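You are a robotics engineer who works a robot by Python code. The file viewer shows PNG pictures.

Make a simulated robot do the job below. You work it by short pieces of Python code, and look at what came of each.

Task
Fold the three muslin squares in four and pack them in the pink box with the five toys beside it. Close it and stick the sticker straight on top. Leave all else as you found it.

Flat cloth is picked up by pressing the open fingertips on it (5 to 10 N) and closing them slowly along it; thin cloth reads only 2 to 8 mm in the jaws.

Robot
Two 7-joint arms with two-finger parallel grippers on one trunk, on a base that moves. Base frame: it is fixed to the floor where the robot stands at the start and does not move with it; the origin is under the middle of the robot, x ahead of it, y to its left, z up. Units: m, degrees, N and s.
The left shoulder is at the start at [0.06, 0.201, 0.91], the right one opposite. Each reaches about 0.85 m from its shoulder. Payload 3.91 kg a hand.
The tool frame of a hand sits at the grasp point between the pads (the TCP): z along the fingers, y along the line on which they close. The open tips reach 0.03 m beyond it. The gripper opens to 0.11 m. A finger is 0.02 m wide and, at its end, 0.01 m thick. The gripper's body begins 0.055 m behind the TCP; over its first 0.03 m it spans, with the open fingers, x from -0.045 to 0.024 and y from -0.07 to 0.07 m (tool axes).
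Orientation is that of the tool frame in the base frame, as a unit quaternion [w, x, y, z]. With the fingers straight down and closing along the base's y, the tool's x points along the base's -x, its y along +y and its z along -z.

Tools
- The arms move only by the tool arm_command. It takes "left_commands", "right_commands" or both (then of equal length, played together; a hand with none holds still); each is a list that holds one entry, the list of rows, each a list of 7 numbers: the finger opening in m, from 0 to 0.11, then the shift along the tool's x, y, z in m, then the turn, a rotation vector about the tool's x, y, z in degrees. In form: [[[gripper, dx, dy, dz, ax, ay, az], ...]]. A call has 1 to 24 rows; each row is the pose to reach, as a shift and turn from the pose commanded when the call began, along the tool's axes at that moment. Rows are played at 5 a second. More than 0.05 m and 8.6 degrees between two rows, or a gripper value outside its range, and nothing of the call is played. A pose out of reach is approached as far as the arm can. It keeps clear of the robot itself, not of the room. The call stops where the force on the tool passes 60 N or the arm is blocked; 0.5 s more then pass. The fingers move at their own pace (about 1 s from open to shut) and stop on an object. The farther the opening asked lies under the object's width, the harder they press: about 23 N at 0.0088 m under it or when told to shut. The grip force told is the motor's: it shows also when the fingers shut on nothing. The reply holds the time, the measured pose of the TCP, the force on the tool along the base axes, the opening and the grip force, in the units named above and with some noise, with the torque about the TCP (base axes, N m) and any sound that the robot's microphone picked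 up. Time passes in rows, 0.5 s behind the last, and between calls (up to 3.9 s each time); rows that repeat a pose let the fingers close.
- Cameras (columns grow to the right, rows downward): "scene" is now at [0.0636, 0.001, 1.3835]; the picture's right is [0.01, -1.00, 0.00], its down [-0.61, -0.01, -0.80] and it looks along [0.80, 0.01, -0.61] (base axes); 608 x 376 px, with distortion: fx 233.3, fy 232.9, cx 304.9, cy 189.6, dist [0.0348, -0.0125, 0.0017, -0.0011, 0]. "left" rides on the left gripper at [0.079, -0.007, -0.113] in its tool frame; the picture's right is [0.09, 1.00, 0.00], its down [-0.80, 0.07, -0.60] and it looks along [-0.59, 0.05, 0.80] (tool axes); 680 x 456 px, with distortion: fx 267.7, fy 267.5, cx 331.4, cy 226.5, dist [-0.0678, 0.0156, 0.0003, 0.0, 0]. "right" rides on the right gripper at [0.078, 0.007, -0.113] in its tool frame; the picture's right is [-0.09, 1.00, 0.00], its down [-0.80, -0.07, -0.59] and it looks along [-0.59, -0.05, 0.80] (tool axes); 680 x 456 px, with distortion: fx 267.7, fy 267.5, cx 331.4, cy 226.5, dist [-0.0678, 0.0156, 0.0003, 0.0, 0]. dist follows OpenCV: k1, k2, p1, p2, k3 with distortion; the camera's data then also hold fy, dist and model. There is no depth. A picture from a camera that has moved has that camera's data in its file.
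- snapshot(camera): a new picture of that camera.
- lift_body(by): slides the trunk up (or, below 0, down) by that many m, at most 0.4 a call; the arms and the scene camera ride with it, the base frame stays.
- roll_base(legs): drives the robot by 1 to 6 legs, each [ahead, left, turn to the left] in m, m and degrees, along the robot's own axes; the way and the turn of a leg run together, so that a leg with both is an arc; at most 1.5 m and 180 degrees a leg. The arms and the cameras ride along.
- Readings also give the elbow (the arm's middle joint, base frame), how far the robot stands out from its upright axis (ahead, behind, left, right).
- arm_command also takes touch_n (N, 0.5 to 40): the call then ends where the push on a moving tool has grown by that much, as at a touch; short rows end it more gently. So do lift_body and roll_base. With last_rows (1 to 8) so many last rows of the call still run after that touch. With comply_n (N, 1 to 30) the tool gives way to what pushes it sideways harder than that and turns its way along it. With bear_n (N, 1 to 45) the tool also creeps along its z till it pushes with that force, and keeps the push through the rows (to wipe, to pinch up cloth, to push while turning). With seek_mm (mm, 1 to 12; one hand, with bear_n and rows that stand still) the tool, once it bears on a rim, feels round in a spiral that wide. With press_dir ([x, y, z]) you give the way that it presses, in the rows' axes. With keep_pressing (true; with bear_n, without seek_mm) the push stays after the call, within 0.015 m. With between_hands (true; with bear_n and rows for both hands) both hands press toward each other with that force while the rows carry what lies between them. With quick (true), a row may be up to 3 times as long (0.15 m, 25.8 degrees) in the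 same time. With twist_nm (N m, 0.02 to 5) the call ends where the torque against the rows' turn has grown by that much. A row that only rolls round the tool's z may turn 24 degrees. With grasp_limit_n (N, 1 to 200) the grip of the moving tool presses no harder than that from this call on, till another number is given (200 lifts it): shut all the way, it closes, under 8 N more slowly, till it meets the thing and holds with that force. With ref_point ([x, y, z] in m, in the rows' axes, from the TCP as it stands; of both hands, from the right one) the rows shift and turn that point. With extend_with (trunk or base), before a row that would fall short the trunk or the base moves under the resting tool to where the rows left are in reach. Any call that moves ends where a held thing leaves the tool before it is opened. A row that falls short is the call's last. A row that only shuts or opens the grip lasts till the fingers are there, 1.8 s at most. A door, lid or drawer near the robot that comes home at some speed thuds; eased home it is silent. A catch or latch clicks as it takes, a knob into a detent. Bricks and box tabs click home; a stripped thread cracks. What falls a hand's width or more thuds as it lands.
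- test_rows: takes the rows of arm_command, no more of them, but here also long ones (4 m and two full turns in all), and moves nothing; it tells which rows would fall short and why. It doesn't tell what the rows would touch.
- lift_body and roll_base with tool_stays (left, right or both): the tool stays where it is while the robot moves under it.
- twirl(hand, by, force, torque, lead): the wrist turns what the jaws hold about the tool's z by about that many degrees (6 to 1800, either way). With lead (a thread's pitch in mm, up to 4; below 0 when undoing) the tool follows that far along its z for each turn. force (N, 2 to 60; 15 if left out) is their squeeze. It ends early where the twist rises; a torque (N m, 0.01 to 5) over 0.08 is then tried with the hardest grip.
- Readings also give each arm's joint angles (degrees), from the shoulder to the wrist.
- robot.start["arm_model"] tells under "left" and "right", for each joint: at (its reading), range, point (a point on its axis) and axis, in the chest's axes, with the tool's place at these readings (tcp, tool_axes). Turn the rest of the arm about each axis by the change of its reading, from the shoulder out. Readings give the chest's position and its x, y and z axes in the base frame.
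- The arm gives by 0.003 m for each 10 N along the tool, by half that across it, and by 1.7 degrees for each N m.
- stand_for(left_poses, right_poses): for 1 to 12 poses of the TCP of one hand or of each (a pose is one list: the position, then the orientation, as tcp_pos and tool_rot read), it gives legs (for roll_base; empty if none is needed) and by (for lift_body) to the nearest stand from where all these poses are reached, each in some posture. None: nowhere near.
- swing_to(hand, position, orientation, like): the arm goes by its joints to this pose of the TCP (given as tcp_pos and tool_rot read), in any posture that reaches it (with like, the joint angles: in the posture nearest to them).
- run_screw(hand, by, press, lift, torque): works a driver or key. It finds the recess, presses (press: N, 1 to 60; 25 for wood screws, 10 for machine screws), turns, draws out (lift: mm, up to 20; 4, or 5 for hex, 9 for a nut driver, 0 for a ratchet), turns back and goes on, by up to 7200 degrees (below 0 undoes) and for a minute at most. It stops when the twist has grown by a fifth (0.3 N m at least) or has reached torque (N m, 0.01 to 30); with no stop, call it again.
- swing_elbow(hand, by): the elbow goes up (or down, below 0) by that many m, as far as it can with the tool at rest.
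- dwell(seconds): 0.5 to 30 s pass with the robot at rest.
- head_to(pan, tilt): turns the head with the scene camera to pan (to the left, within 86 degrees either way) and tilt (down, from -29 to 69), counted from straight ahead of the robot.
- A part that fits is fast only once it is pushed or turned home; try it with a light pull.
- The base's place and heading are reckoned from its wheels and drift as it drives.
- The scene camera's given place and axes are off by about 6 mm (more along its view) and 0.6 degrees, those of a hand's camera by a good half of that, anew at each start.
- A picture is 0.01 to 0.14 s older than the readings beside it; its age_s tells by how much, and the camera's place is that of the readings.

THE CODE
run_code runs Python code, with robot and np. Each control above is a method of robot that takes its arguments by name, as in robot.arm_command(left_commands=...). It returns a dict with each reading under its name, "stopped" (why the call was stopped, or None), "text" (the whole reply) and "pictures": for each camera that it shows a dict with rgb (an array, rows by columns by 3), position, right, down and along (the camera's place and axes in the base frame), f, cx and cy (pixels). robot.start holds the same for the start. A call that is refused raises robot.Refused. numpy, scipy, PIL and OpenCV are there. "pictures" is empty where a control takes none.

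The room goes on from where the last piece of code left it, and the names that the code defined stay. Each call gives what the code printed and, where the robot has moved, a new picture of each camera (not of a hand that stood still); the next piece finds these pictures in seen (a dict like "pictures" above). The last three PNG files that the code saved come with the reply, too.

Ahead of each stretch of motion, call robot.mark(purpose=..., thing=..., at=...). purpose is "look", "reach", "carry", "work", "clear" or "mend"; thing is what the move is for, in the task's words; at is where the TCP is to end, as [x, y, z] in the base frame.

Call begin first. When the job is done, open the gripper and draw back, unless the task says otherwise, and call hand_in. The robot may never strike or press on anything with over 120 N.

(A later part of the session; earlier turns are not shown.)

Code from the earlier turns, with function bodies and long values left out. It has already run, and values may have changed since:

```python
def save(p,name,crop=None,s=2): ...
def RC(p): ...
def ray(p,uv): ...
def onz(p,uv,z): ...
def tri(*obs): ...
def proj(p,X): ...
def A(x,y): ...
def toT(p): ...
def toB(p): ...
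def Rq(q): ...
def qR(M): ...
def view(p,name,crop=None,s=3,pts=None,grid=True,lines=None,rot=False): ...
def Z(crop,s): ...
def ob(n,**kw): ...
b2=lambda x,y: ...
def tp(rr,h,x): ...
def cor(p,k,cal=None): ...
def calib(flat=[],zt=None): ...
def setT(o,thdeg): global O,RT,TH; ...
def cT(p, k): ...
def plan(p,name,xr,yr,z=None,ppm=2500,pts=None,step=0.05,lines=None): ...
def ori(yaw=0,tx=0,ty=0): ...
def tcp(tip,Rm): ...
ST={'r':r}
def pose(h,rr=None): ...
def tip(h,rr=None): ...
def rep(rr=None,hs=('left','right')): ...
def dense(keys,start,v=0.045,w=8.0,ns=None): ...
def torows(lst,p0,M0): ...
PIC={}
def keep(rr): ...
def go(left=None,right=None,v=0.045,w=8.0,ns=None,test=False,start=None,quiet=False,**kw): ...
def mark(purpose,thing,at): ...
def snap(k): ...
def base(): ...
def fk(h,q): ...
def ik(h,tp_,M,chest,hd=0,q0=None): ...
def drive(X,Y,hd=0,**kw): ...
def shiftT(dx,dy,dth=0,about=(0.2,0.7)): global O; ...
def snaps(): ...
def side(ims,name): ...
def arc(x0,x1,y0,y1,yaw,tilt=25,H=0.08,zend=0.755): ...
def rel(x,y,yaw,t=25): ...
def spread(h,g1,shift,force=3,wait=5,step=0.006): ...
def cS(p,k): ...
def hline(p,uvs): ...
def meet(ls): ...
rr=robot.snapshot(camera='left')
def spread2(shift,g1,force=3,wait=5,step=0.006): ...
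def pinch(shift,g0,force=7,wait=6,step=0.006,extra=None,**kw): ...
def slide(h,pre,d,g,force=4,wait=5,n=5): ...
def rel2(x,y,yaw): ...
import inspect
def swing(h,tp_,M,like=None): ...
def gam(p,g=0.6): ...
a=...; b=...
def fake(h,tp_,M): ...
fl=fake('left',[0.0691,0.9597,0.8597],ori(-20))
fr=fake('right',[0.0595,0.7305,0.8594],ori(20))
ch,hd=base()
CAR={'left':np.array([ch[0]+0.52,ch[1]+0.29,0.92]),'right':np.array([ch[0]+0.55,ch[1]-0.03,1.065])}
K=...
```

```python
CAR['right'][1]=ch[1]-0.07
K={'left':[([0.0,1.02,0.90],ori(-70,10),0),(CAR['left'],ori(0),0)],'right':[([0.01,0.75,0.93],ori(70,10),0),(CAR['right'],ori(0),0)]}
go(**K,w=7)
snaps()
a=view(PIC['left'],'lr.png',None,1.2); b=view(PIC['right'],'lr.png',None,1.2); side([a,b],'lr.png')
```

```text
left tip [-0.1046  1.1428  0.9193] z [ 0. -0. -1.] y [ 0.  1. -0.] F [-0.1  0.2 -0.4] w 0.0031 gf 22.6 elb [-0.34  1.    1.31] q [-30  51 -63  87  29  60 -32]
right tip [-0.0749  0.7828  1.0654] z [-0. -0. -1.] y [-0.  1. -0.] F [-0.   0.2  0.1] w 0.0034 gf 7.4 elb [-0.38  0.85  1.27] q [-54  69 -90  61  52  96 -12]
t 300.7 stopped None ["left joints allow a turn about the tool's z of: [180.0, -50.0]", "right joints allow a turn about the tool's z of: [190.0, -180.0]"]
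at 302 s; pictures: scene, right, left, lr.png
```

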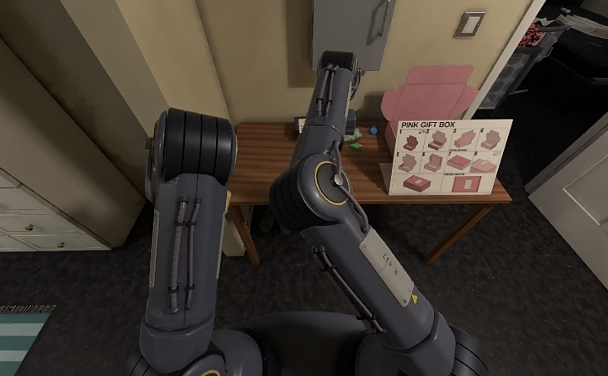

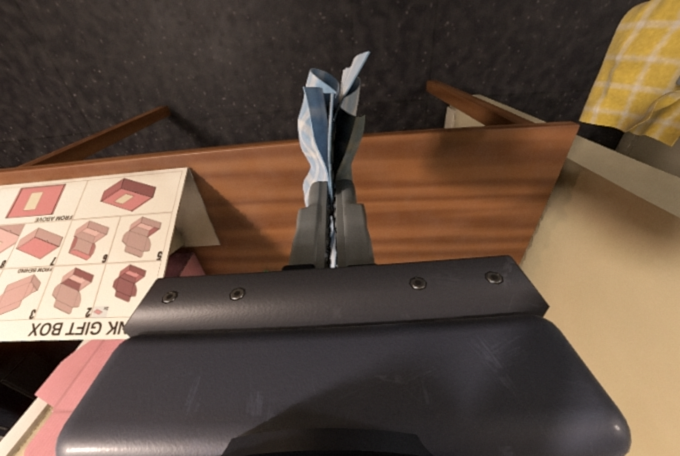

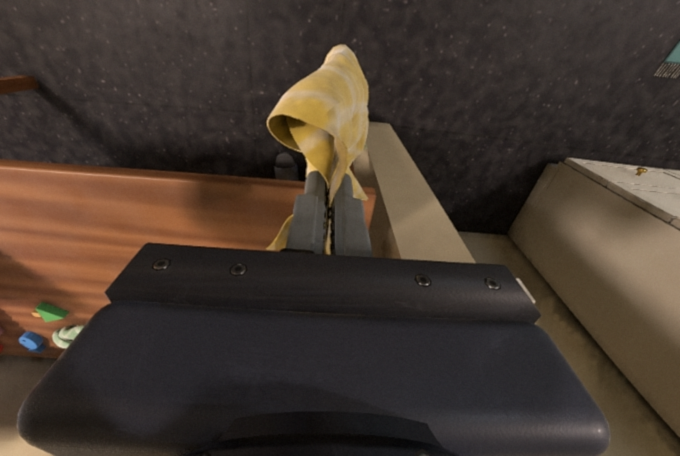

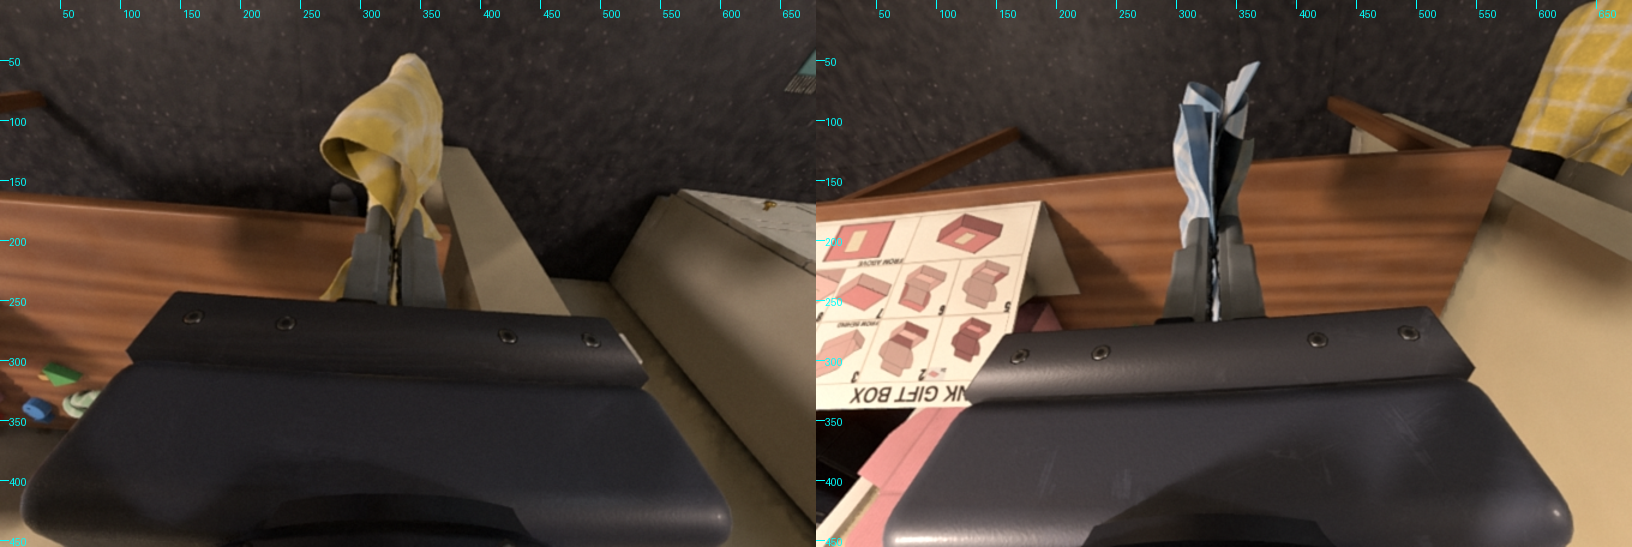

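```python
for h in ('left','right'):
    q,e,pts=ik(h,CAR[h],ori(0),ch,hd,[-13,48,1,70,-10,68,0]); print(q.round(),e)
    q0=np.array(ST['r'][h+'_joint angles'])
    print([ (lambda a,b,p:(a+ch+.03*b[:,2]).round(2).tolist())(*fk(h,q0+(q-q0)*s)) for s in np.linspace(0,1,6)])
    try: swing(h,CAR[h],ori(0),q)
    except robot.Refused as ex: print(h,ex)
rr=keep(robot.lift_body(by=0.072)); rep(rr)
```

```text
[  8.  35.   0.  86. -24.  58.   6.] 0.00011449701524336982
[[-0.11, 1.15, 0.92], [-0.13, 1.15, 0.9], [-0.14, 1.14, 0.89], [-0.14, 1.14, 0.89], [-0.13, 1.14, 0.9], [-0.11, 1.15, 0.92]]
left tip [-0.1044  1.1423  0.9199] z [-0.  0. -1.] y [-0.  1.  0.] F [ 0.1  0.  -0.4] w 0.0031 gf 22.5 elb [-0.37  1.17  1.32] q [  7  35   0  86 -23  58   6]
t 304.9 stopped None []
[-23.  44.   1.  60. -19.  85.  26.] 6.639899321112106e-05
[[-0.07, 0.79, 1.07], [-0.09, 0.77, 1.03], [-0.1, 0.77, 1.0], [-0.1, 0.77, 1.0], [-0.09, 0.78, 1.02], [-0.07, 0.79, 1.06]]
right tip [-0.0739  0.7822  1.0657] z [ 0.  0. -1.] y [-0.  1.  0.] F [-0.   0.2 -0.3] w 0.0031 gf 7.6 elb [-0.36  0.65  1.33] q [-23  43   1  61 -19  84  26]
t 308.1 stopped None []
left tip [-0.1045  1.1423  0.9912] z [-0. -0. -1.] y [-0.  1. -0.] F [-0.2  0.1  0.2] w 0.0031 gf 23.4 elb [-0.37  1.17  1.39] q [  7  35  -1  86 -23  58   6]
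right tip [-0.0737  0.782   1.1362] z [-0. -0. -1.] y [-0.  1. -0.] F [-0.5  0.7 -0.1] w 0.0031 gf 7.3 elb [-0.36  0.65  1.4 ] q [-23  43   0  61 -19  84  26]
t 309.8 stopped None []
at 310 s; pictures: scene, right, left
```

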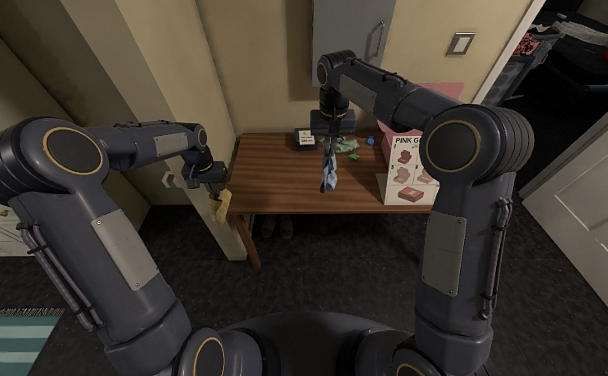

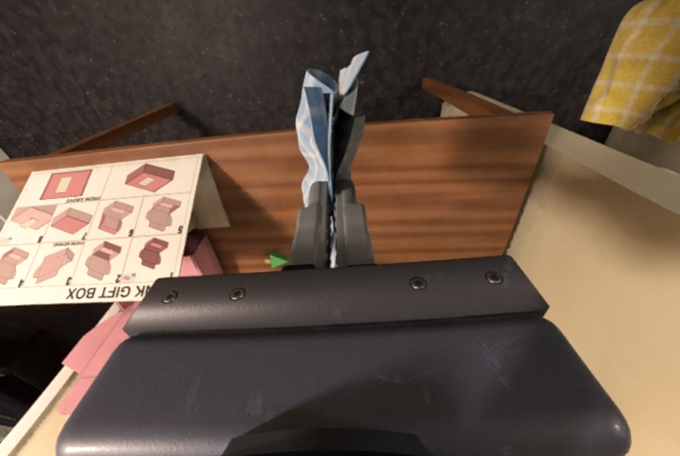

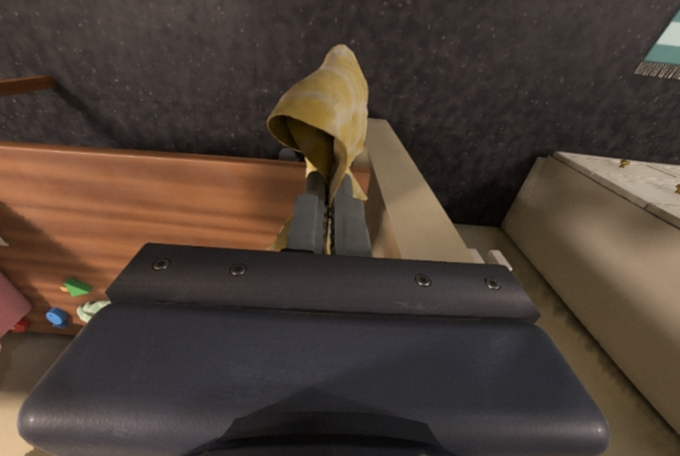

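```python
mark('carry','folded blue and yellow muslin squares',[0.325,0.22,1.165])
drive(-0.225,0.29)
snaps()
view(PIC['scene'],'s.png',None,2.4)
a=view(PIC['left'],'lr.png',None,1.2); b=view(PIC['right'],'lr.png',None,1.2); side([a,b],'lr.png')
```

```text
left tip [0.2945 0.5812 0.9929] z [-0.01  0.   -1.  ] y [0.01 1.   0.  ] F [ 0.  -0.2 -0.5] w 0.0031 gf 23.0 elb [0.03 0.61 1.39] q [  7  35  -1  87 -23  58   6]
right tip [0.3208 0.2206 1.137 ] z [-0.  0. -1.] y [0.01 1.   0.  ] F [ 0.2  0.1 -0.3] w 0.0031 gf 6.9 elb [0.04 0.09 1.4 ] q [-23  43   0  61 -19  84  26]
t 313.8 stopped None []
(array([-0.228 ,  0.2982,  1.1411]), np.float64(-1.7176951377663698))
at 314 s; pictures: scene, right, left, s.png, lr.png
```

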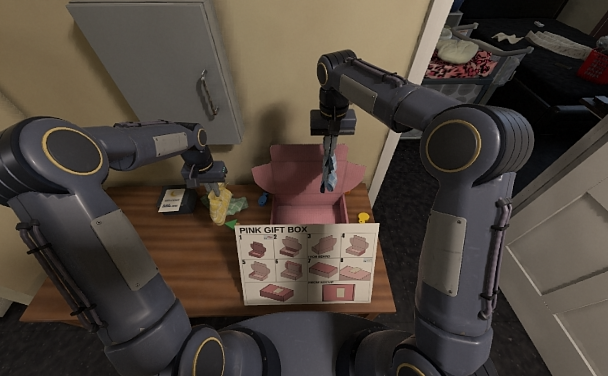

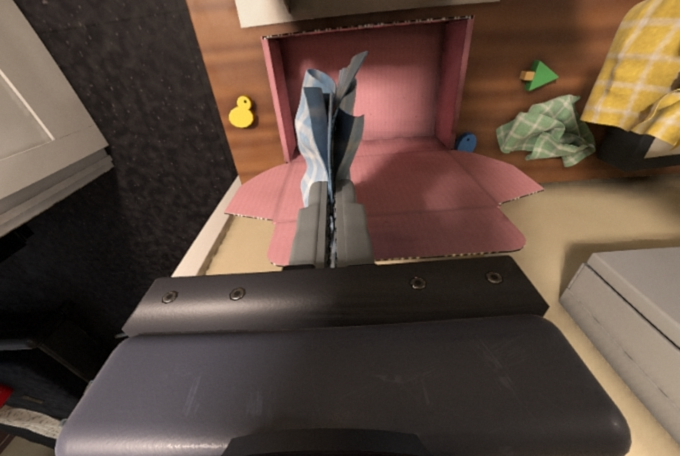

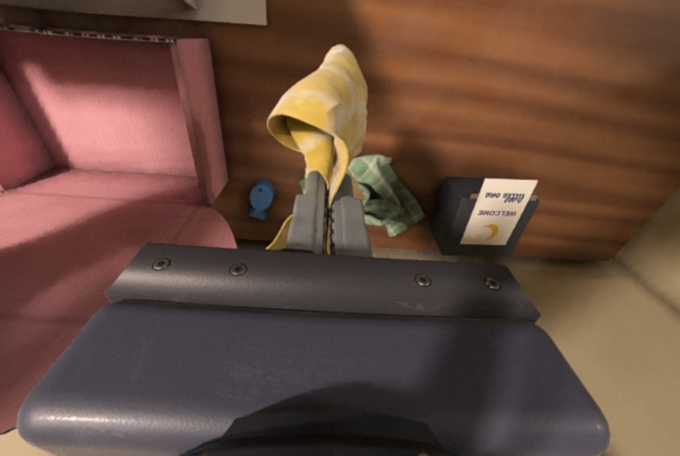

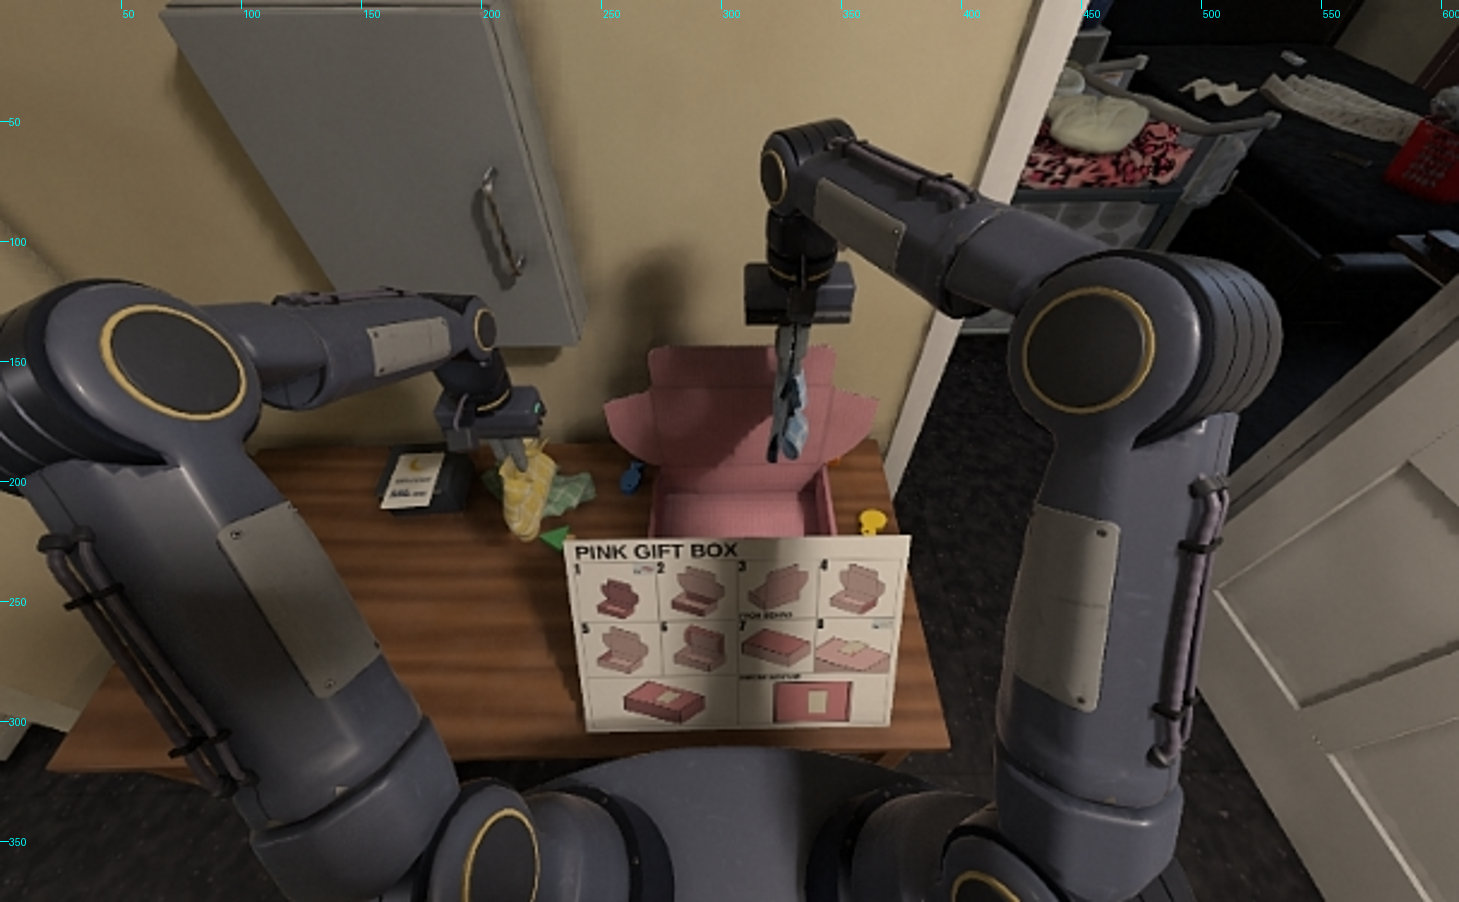

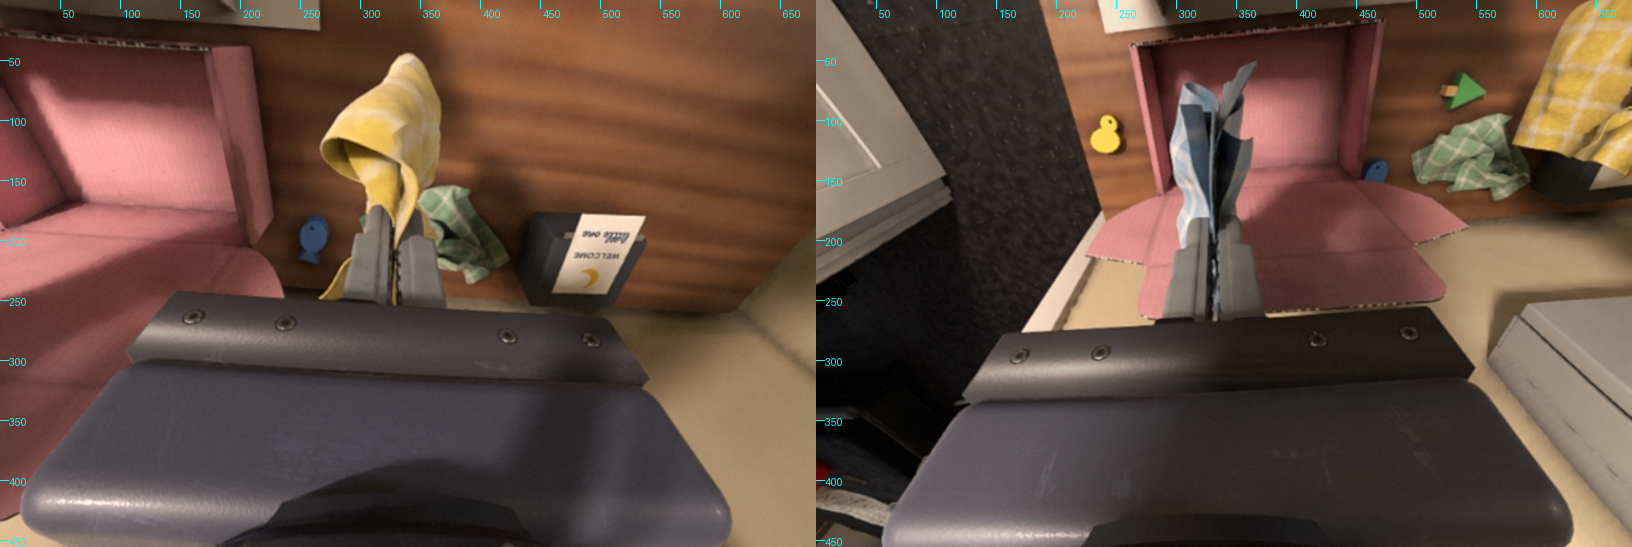

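```python
BX={k:PIC[k] for k in PIC}
view(gam(PIC['right'],0.8),'r.png',(210,0,560,280),4.2)
view(gam(PIC['left'],0.8),'l.png',(0,0,300,280),4)
view(gam(PIC['scene'],0.8),'s.png',(220,130,410,320),6)
```

```text
at 314 s; pictures: r.png, l.png, s.png
```

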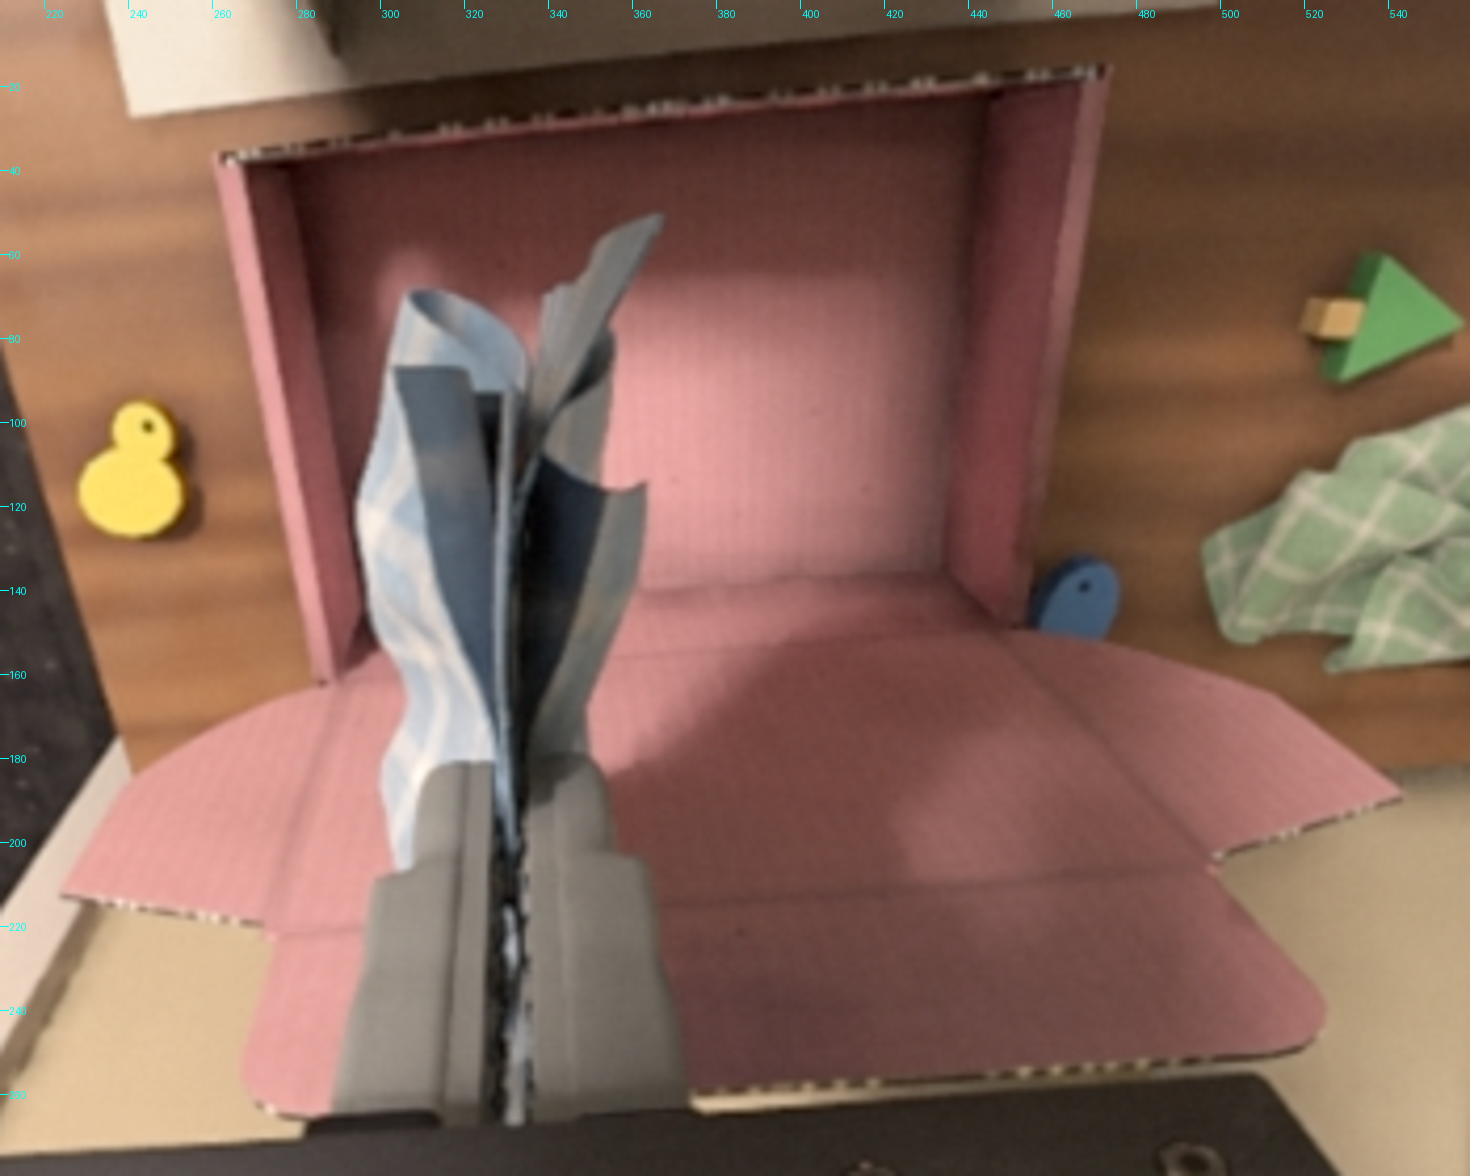

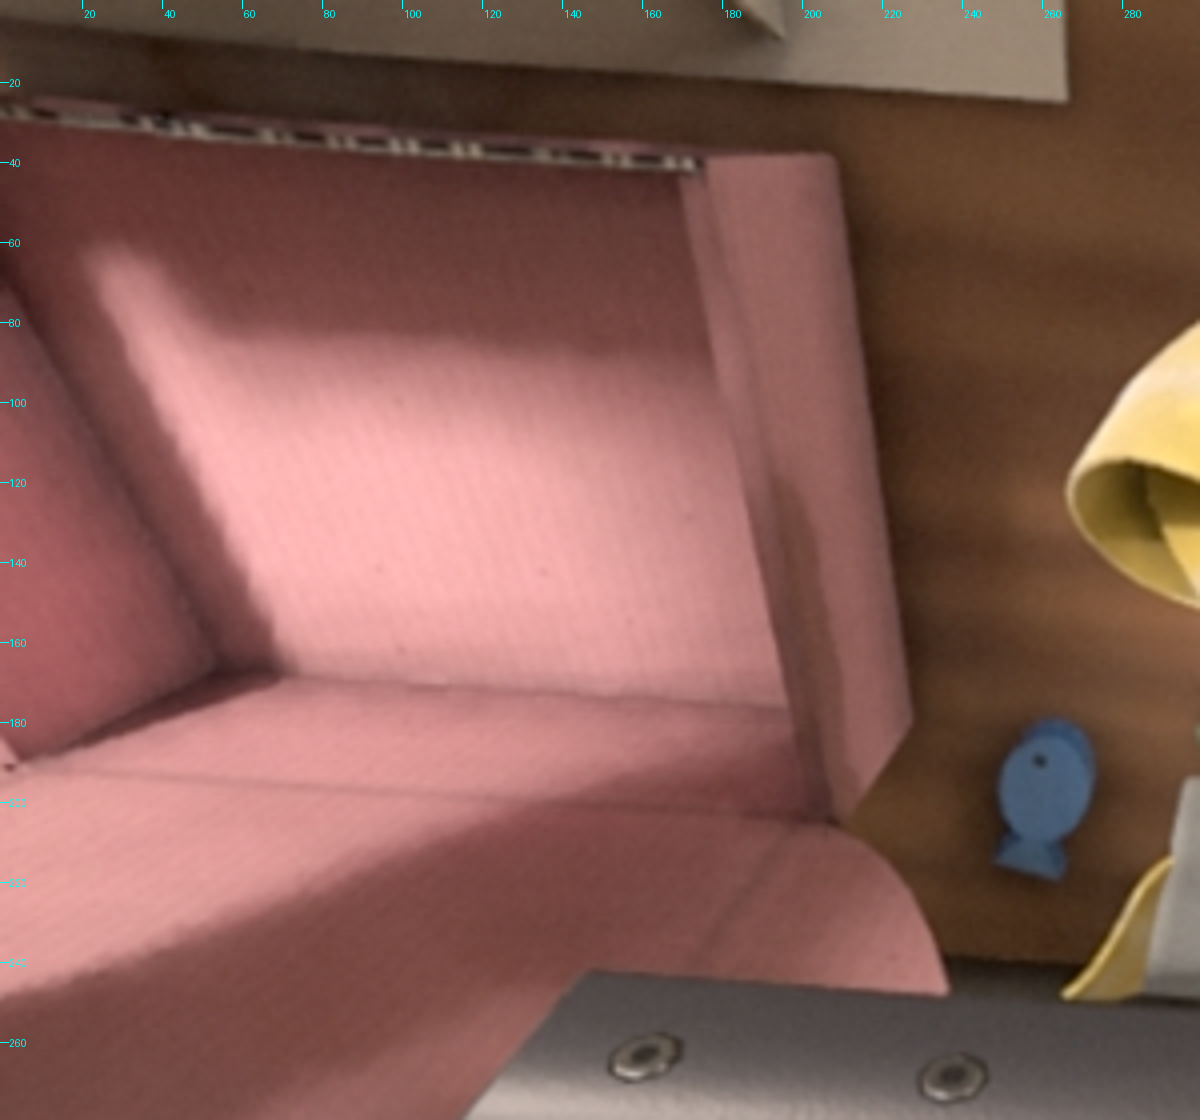

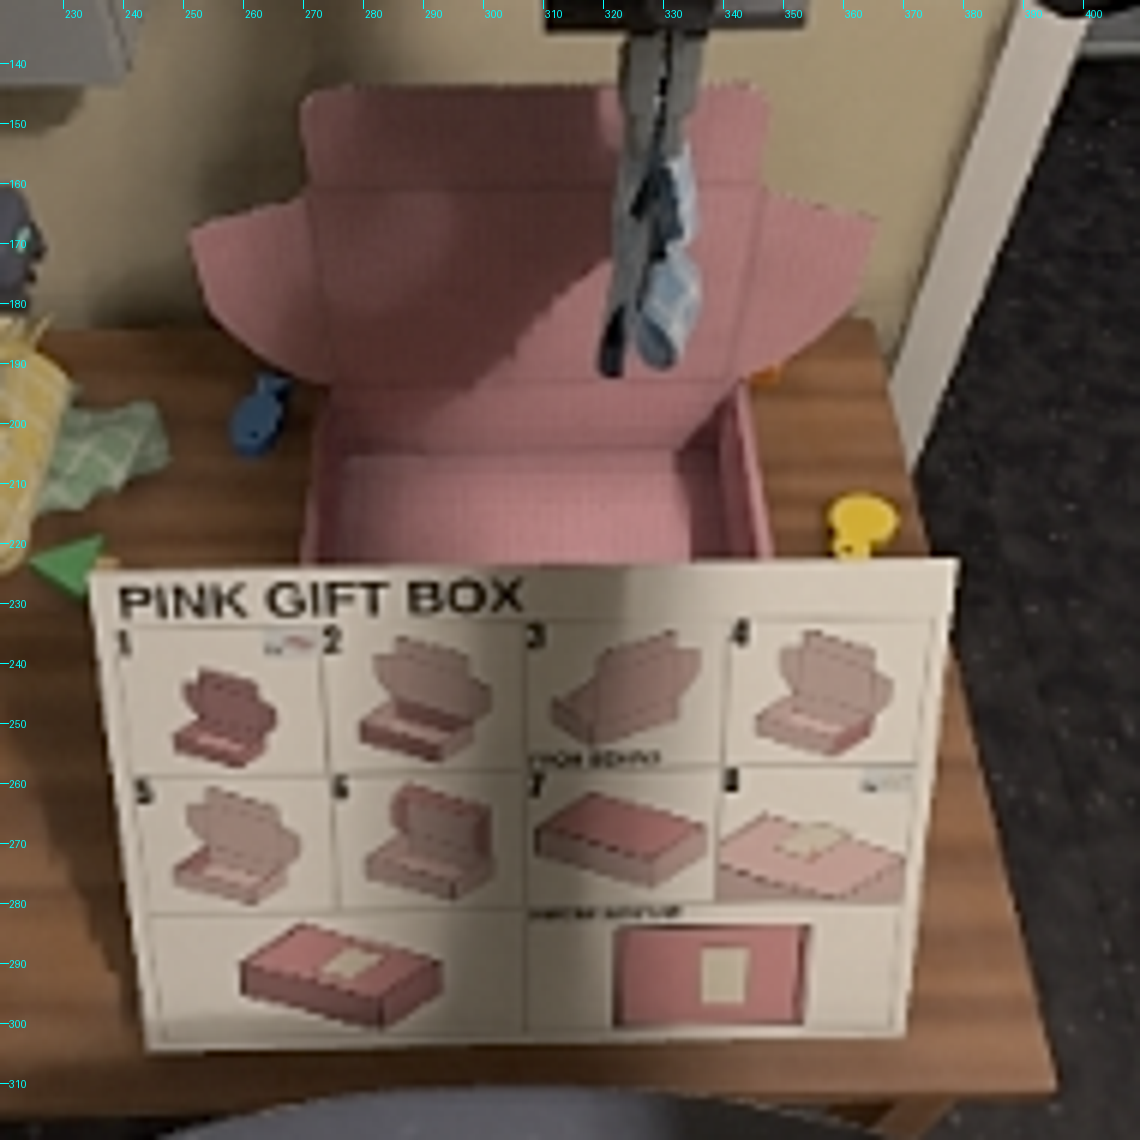

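```python
r,l,s=BX['right'],BX['left'],BX['scene']
print('card',[onz(s,uv,0.7413).round(3) for uv in [(244,304.5),(370,302),(395.5,311)]])
print('FL top out',tri((r,(474,15)),(l,(176,39))))
print('FL top in',tri((r,(467,18)),(l,(169,43))))
print('BL top out',tri((r,(454,148)),(l,(210,205))))
print('BR top',tri((r,(286,162)),(l,(3,191))))
print('FL bot out',onz(l,(208,38),.7413),'BL bot out',onz(l,(228,179),.7413),'BR floor in',onz(l,(53,166),.744),'BL floor in',onz(r,(435,135),.744),'FL floor in',onz(r,(445,21),.744))
for z in (0.815,0.82,0.825): print(z,[onz(r,uv,z).round(3)[:2] for uv in [(261,36),(267,39),(467,18),(474,15),(283,162),(289,161),(448,149),(454,148)]])
print('lid TL',tri((r,(498,206)),(s,(270.5,161.5))),'TR',tri((r,(274,222)),(s,(346,160.5))))
print('dust L',tri((r,(543,189)),(s,(251,168))),'R',tri((r,(224,212)),(s,(366,166))))
print('tuck top L',tri((r,(520,249)),(s,(272.5,144.5))),'R',tri((r,(272,263)),(s,(345,143.8))))
print('card base',onz(r,(240.5,27),.743),onz(l,(266.5,24.5),.743))
print('fish eye',tri((r,(467.5,139)),(l,(259.5,189.5))))
print('tree tip',tri((r,(558,76)),(s,(224.5,223))))
print('duck eye',[onz(r,(244.5,101),z) for z in (0.755,0.76)],'duck body',tri((r,(241,116.5)),(s,(363.3,216))))
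```

```text
Traceback (most recent call last):
  File "code110", line 2, in <module>
    print('card',[onz(s,uv,0.7413).round(3) for uv in [(244,304.5),(370,302),(395.5,311)]])
                  ~~~^^^^^^^^^^^^^
  File "code2", line 12, in onz
    o,d=ray(p,uv); return o+d*(z-o[2])/d[2]
        ~~~^^^^^^
  File "code2", line 9, in ray
    n=cv2.undistortPointsIter(np.array([[uv]],float),K(p),np.array(p['dist'],float),None,None,(cv2.TERM_CRITERIA_COUNT|cv2.TERM_CRITERIA_EPS,100,1e-10))[0,0]
                                                     ~^^^
TypeError: 'dict' object is not callable
at 314 s; pictures: none, as the robot has not moved
```

```python
def K(p): return np.array([[p['f'],0,p['cx']],[0,p['fy'],p['cy']],[0,0,1.]])
import types
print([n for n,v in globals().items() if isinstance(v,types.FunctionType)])
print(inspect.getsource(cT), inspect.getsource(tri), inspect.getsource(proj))
r,l,s=BX['right'],BX['left'],BX['scene']
print('card',[onz(s,uv,0.7413).round(3) for uv in [(244,304.5),(370,302),(395.5,311)]])
print('FL top out',tri((r,(474,15)),(l,(176,39))))
print('FL top in',tri((r,(467,18)),(l,(169,43))))
print('BL top out',tri((r,(454,148)),(l,(210,205))))
print('BR top',tri((r,(286,162)),(l,(3,191))))
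print('FL bot out',onz(l,(208,38),.7413),'BL bot out',onz(l,(228,179),.7413),'BR floor in',onz(l,(53,166),.744),'BL floor in',onz(r,(435,135),.744),'FL floor in',onz(r,(445,21),.744))
for z in (0.815,0.82,0.825): print(z,[onz(r,uv,z).round(3)[:2] for uv in [(261,36),(267,39),(467,18),(474,15),(283,162),(289,161),(448,149),(454,148)]])
print('lid TL',tri((r,(498,206)),(s,(270.5,161.5))),'TR',tri((r,(274,222)),(s,(346,160.5))))
print('dust L',tri((r,(543,189)),(s,(251,168))),'R',tri((r,(224,212)),(s,(366,166))))
print('tuck top L',tri((r,(520,249)),(s,(272.5,144.5))),'R',tri((r,(272,263)),(s,(345,143.8))))
print('card base',onz(r,(240.5,27),.743),onz(l,(266.5,24.5),.743))
print('fish eye',tri((r,(467.5,139)),(l,(259.5,189.5))))
print('tree tip',tri((r,(558,76)),(s,(224.5,223))))
print('duck eye',[onz(r,(244.5,101),z) for z in (0.755,0.76)],'duck body',tri((r,(241,116.5)),(s,(363.3,216))))
```

```text
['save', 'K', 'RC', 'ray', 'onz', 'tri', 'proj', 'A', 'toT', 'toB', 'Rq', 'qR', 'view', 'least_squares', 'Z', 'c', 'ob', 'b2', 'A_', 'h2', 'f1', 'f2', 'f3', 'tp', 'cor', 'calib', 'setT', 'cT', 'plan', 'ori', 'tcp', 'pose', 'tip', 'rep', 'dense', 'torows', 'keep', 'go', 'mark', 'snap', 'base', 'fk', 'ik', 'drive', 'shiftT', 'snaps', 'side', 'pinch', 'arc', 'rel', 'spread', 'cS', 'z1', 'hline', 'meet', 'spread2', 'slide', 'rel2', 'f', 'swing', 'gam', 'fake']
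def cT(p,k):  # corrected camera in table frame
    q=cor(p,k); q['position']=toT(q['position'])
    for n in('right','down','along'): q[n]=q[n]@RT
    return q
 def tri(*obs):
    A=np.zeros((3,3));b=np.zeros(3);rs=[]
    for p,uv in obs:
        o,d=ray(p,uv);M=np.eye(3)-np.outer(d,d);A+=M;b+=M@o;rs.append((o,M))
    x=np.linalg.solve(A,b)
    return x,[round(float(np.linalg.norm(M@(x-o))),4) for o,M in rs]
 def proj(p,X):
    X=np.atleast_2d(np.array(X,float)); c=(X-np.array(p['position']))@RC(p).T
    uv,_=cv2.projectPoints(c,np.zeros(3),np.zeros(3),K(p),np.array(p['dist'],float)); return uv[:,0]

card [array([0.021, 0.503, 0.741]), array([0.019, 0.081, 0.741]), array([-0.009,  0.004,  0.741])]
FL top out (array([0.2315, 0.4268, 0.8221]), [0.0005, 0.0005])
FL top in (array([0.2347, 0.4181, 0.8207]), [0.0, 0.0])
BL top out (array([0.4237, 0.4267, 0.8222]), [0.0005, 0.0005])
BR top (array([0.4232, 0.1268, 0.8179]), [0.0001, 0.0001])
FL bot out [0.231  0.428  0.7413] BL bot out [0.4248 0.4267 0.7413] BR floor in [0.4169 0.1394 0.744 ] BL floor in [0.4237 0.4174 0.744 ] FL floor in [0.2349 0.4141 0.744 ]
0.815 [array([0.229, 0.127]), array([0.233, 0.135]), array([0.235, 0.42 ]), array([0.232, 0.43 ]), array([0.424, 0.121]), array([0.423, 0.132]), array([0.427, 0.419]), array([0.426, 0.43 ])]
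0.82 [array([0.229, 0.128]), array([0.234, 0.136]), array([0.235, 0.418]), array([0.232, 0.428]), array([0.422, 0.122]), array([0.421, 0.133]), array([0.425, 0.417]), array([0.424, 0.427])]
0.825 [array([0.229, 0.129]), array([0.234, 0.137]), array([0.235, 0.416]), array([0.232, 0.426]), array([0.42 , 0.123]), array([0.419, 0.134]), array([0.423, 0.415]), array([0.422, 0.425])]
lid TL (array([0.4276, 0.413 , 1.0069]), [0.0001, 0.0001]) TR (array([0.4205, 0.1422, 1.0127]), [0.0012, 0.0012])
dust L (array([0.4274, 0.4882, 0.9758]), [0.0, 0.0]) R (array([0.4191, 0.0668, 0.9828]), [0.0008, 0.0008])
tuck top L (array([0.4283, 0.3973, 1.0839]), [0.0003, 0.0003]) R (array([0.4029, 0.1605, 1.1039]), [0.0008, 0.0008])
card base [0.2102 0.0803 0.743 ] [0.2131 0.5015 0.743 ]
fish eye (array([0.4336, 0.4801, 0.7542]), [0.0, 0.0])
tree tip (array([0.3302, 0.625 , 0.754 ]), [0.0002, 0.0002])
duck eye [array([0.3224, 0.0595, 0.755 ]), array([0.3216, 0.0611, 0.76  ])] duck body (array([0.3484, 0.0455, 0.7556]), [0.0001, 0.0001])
at 314 s; pictures: none, as the robot has not moved
```

```python
def segd(a,b,c,d):
    A_=np.linspace(a,b,25); B_=np.linspace(c,d,60); return float(np.linalg.norm(A_[:,None]-B_[None],axis=2).min())
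CARD=([0.165,0.08,1.012],[0.165,0.50,1.012])
def chk(h,keys):
    ch,hd=base(); q=np.array(ST['r'][h+'_joint angles'])
    for t,M,g in keys:
        q0=q.copy(); q0[2]=0
        q,e,pts=ik(h,t,M,ch,hd,q0); print(np.round(t,3),q.round(),'err',round(e,1),'elb',pts[3].round(2),'card-forearm',round(segd(pts[3],pts[5],*CARD),3))
KB=[([0.335,0.33,0.97],ori(0,0,25),0),([0.335,0.365,0.86],ori(0,0,33),0),([0.335,0.353,0.82],ori(0,0,35),0),([0.335,0.33,0.785],ori(0,0,35),0),([0.335,0.308,0.763],ori(0,0,35),0),
    ([0.335,0.298,0.766],ori(0,0,33),0.026),([0.335,0.262,0.768],ori(0,0,18),0.03),([0.338,0.24,0.86],ori(0,0,5),0.05),([0.345,0.13,0.89],ori(0),0.075),([0.348,0.046,0.86],ori(0),0.08)]
chk('right',KB)
KY=[([t[0],0.552-t[1],t[2]],ori(0,0,-np.degrees(np.arcsin(M[1,2]))),g) for t,M,g in KB[:8]]
chk('left',KY)
go(right=KB,test=True);
```

```text
[0.335 0.33  0.97 ] [-17.  58.   1.  71.   5.  51.  12.] err 0.0 elb [0.1  0.1  1.34] card-forearm 0.236
[0.335 0.365 0.86 ] [-13.  72.   1.  69.  19.  39.  -4.] err 0.0 elb [0.14 0.12 1.27] card-forearm 0.155
[0.335 0.353 0.82 ] [ -9.  76.   0.  67.  24.  38. -12.] err 0.0 elb [0.15 0.11 1.24] card-forearm 0.131
[0.335 0.33  0.785] [ -6.  79.  -0.  66.  25.  37. -16.] err 0.0 elb [0.16 0.1  1.21] card-forearm 0.114
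[0.335 0.308 0.763] [ -3.  81.  -0.  65.  25.  37. -20.] err 0.0 elb [0.16 0.08 1.2 ] card-forearm 0.103
[0.335 0.298 0.766] [ -3.  80.  -0.  66.  22.  37. -17.] err 0.0 elb [0.16 0.08 1.2 ] card-forearm 0.107
[0.335 0.262 0.768] [-7. 77. -2. 68. -1. 36.  5.] err 0.0 elb [0.15 0.1  1.23] card-forearm 0.121
[0.338 0.24  0.86 ] [-13.  66.  -1.  71. -19.  48.  24.] err 0.0 elb [0.13 0.11 1.29] card-forearm 0.178
[0.345 0.13  0.89 ] [ -5.  59.  -0.  73. -25.  53.  19.] err 0.0 elb [0.11 0.05 1.31] card-forearm 0.201
[0.348 0.046 0.86 ] [  5.  59.  -0.  71. -26.  50.  10.] err 0.0 elb [0.11 0.   1.29] card-forearm 0.187
[0.335 0.222 0.97 ] [-17.  58.   2.  71.   4.  49.  17.] err 0.0 elb [0.11 0.47 1.34] card-forearm 0.237
[0.335 0.187 0.86 ] [-14.  72.   1.  68.  19.  37.   0.] err 0.0 elb [0.15 0.45 1.27] card-forearm 0.157
[0.335 0.199 0.82 ] [-11.  76.   0.  68.  25.  35.  -9.] err 0.0 elb [0.16 0.46 1.24] card-forearm 0.134
[0.335 0.222 0.785] [ -7.  80.   0.  67.  27.  34. -14.] err 0.0 elb [0.17 0.47 1.21] card-forearm 0.118
[0.335 0.244 0.763] [ -4.  81.  -0.  66.  27.  34. -18.] err 0.0 elb [0.17 0.48 1.2 ] card-forearm 0.109
[0.335 0.254 0.766] [ -4.  80.  -0.  67.  24.  34. -15.] err 0.0 elb [0.17 0.49 1.21] card-forearm 0.112
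[0.335 0.29  0.768] [-8. 77. -2. 68. -1. 34. 10.] err 0.0 elb [0.16 0.47 1.23] card-forearm 0.125
[0.338 0.312 0.86 ] [-14.  67.  -1.  71. -19.  48.  29.] err 0.0 elb [0.14 0.46 1.29] card-forearm 0.18
22 rows: every row is in reach
at 314 s; pictures: scene
```

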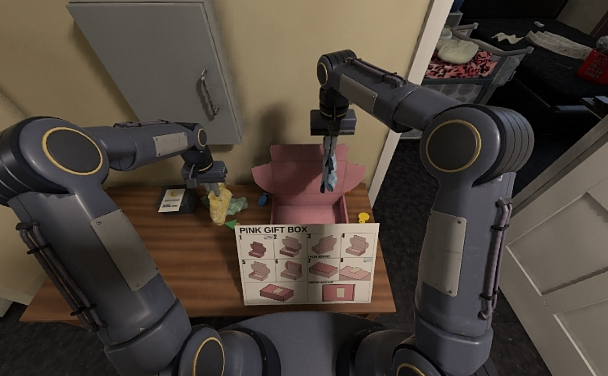

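```python
mark('carry','folded blue muslin square',tcp(KB[4][0],KB[4][1]))
go(right=KB[:5],v=[0.04,0.03,0.02,0.015,0.012])
snaps()
view(gam(PIC['right'],0.8),'r.png',(120,0,600,300),3)
view(gam(PIC['left'],0.8),'l.png',(0,0,300,280),4)
```

```text
right tip [0.3348 0.3087 0.7627] z [ 0.    0.57 -0.82] y [0.   0.82 0.57] F [-0.1  0.4 -0.2] w 0.0034 gf 7.6 elb [0.15 0.03 1.17] q [ 7 82 17 65 -4 35 -3]
t 318.2 stopped None ["right joints allow a turn about the tool's z of: [210.0, -200.0]"]
at 319 s; pictures: scene, right, r.png, l.png
```

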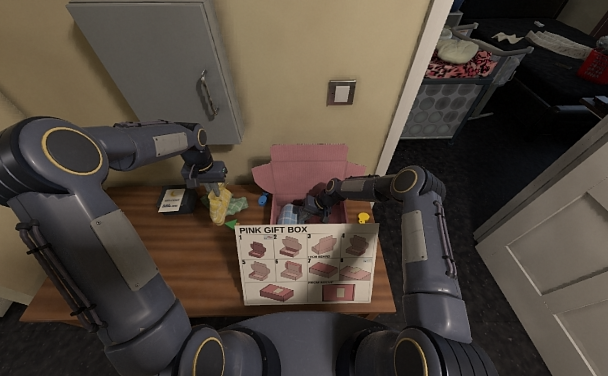

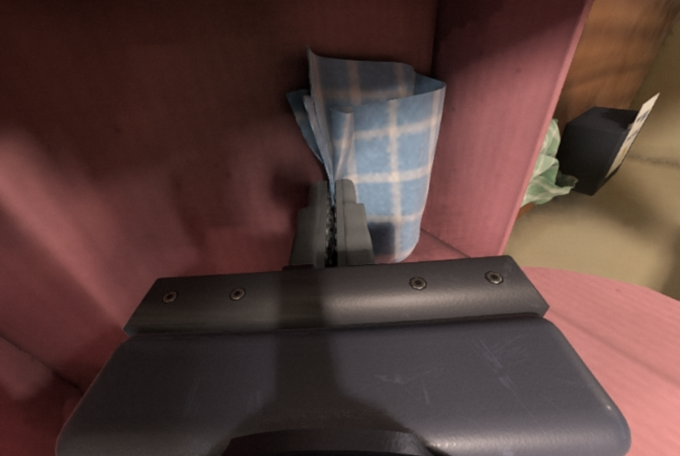

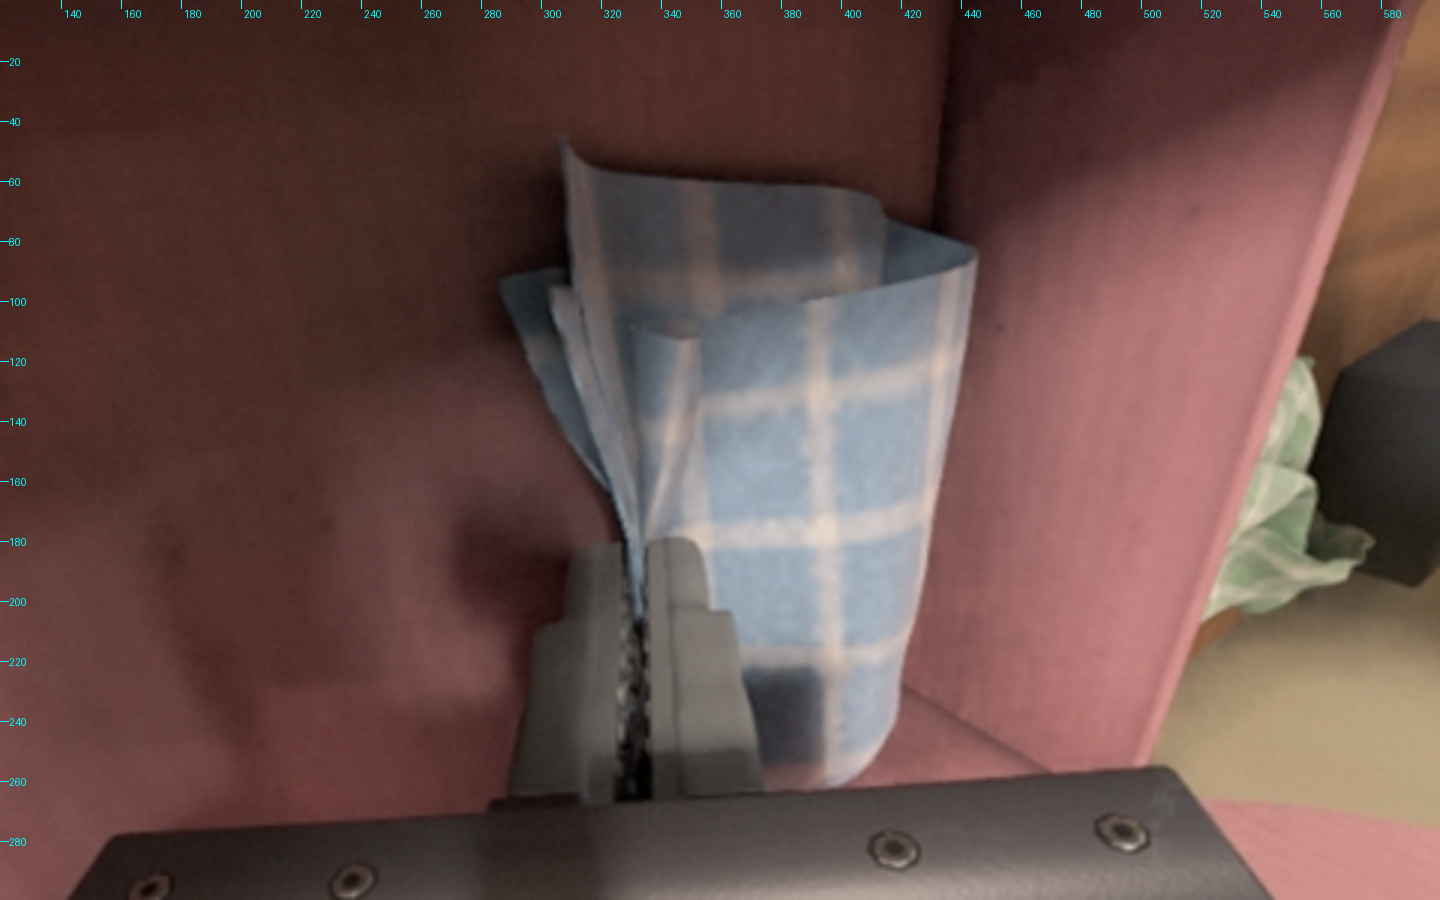

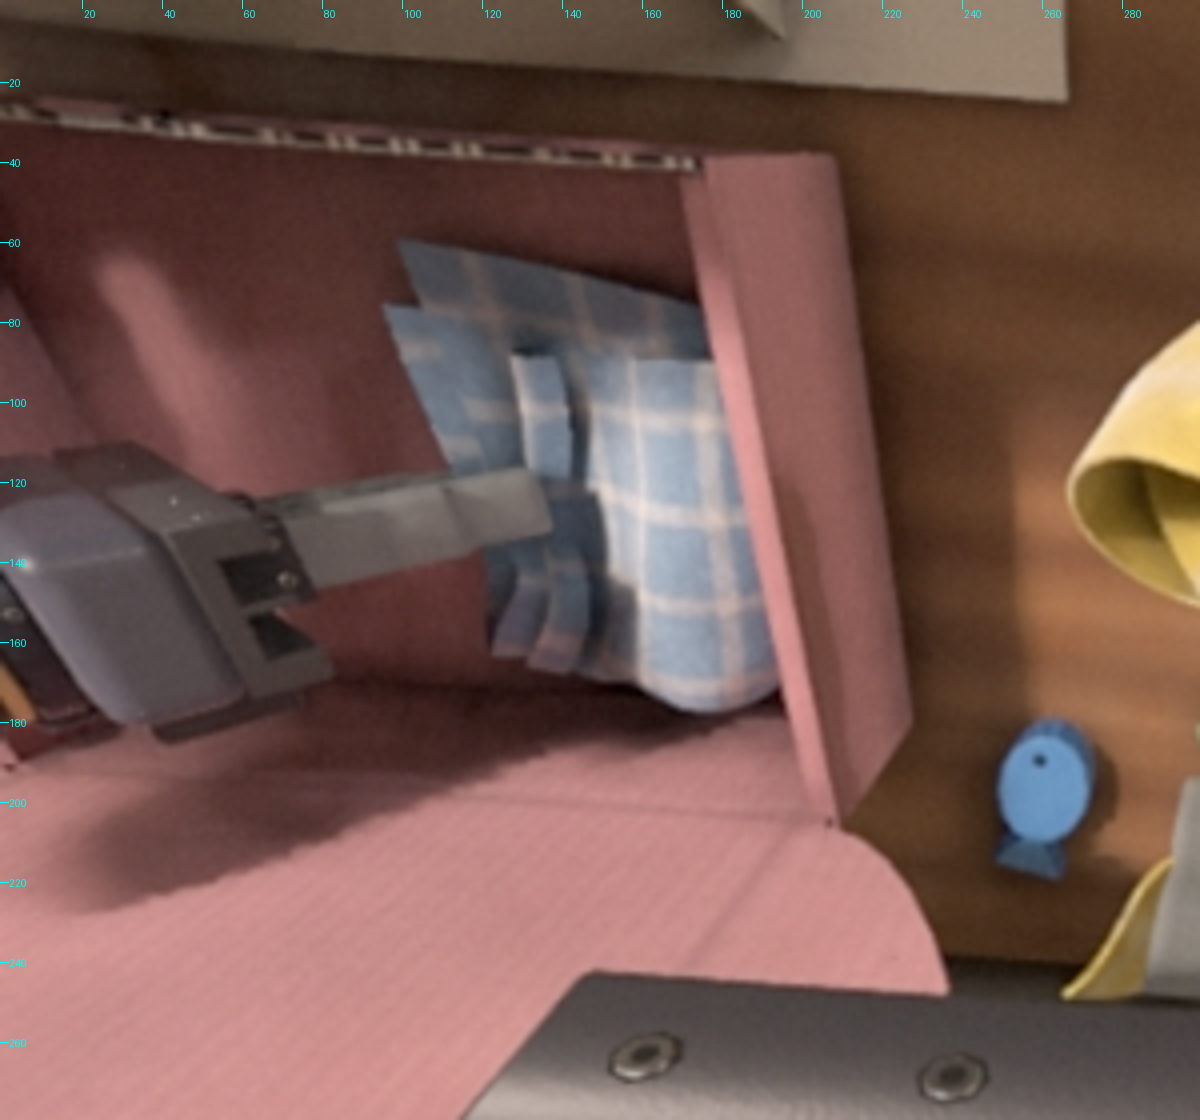

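```python
print([onz(PIC['right'],(444,84),z).round(3) for z in (0.75,0.76,0.77,0.78)],[onz(PIC['right'],(413,70),z).round(3) for z in (0.746,0.755)])
KR=[([0.335,0.298,0.763],ori(0,0,35),0),([0.335,0.293,0.766],ori(0,0,31),0.026),([0.335,0.288,0.766],ori(0,0,28),0.028),([0.335,0.252,0.767],ori(0,0,12),0.03),([0.338,0.225,0.85],ori(0,0,3),0.045),([0.345,0.13,0.885],ori(0),0.07),([0.348,0.046,0.85],ori(0),0.08)]
mark('clear','folded blue muslin square',[0.338,0.225,0.88])
go(right=KR,v=[0.01,0.01,0.01,0.012,0.035,0.04,0.04],ns=[1,3,2,3,3,3,3])
snaps()
view(gam(PIC['right'],0.8),'r.png',(200,0,680,300),3)
view(gam(PIC['left'],0.8),'l.png',(0,0,300,280),4)
```

```text
[array([0.292, 0.422, 0.75 ]), array([0.289, 0.408, 0.76 ]), array([0.286, 0.394, 0.77 ]), array([0.284, 0.379, 0.78 ])] [array([0.279, 0.392, 0.746]), array([0.278, 0.381, 0.755])]
right tip [0.3478 0.0466 0.8506] z [ 0.  0. -1.] y [0. 1. 0.] F [-0.4  0.4 -0.1] w 0.0799 gf 0.0 elb [0.11 0.03 1.3 ] q [  0  60 -10  72 -15  47   4]
t 322.9 stopped None ["right joints allow a turn about the tool's z of: [210.0, -200.0]"]
at 323 s; pictures: scene, right, r.png, l.png
```

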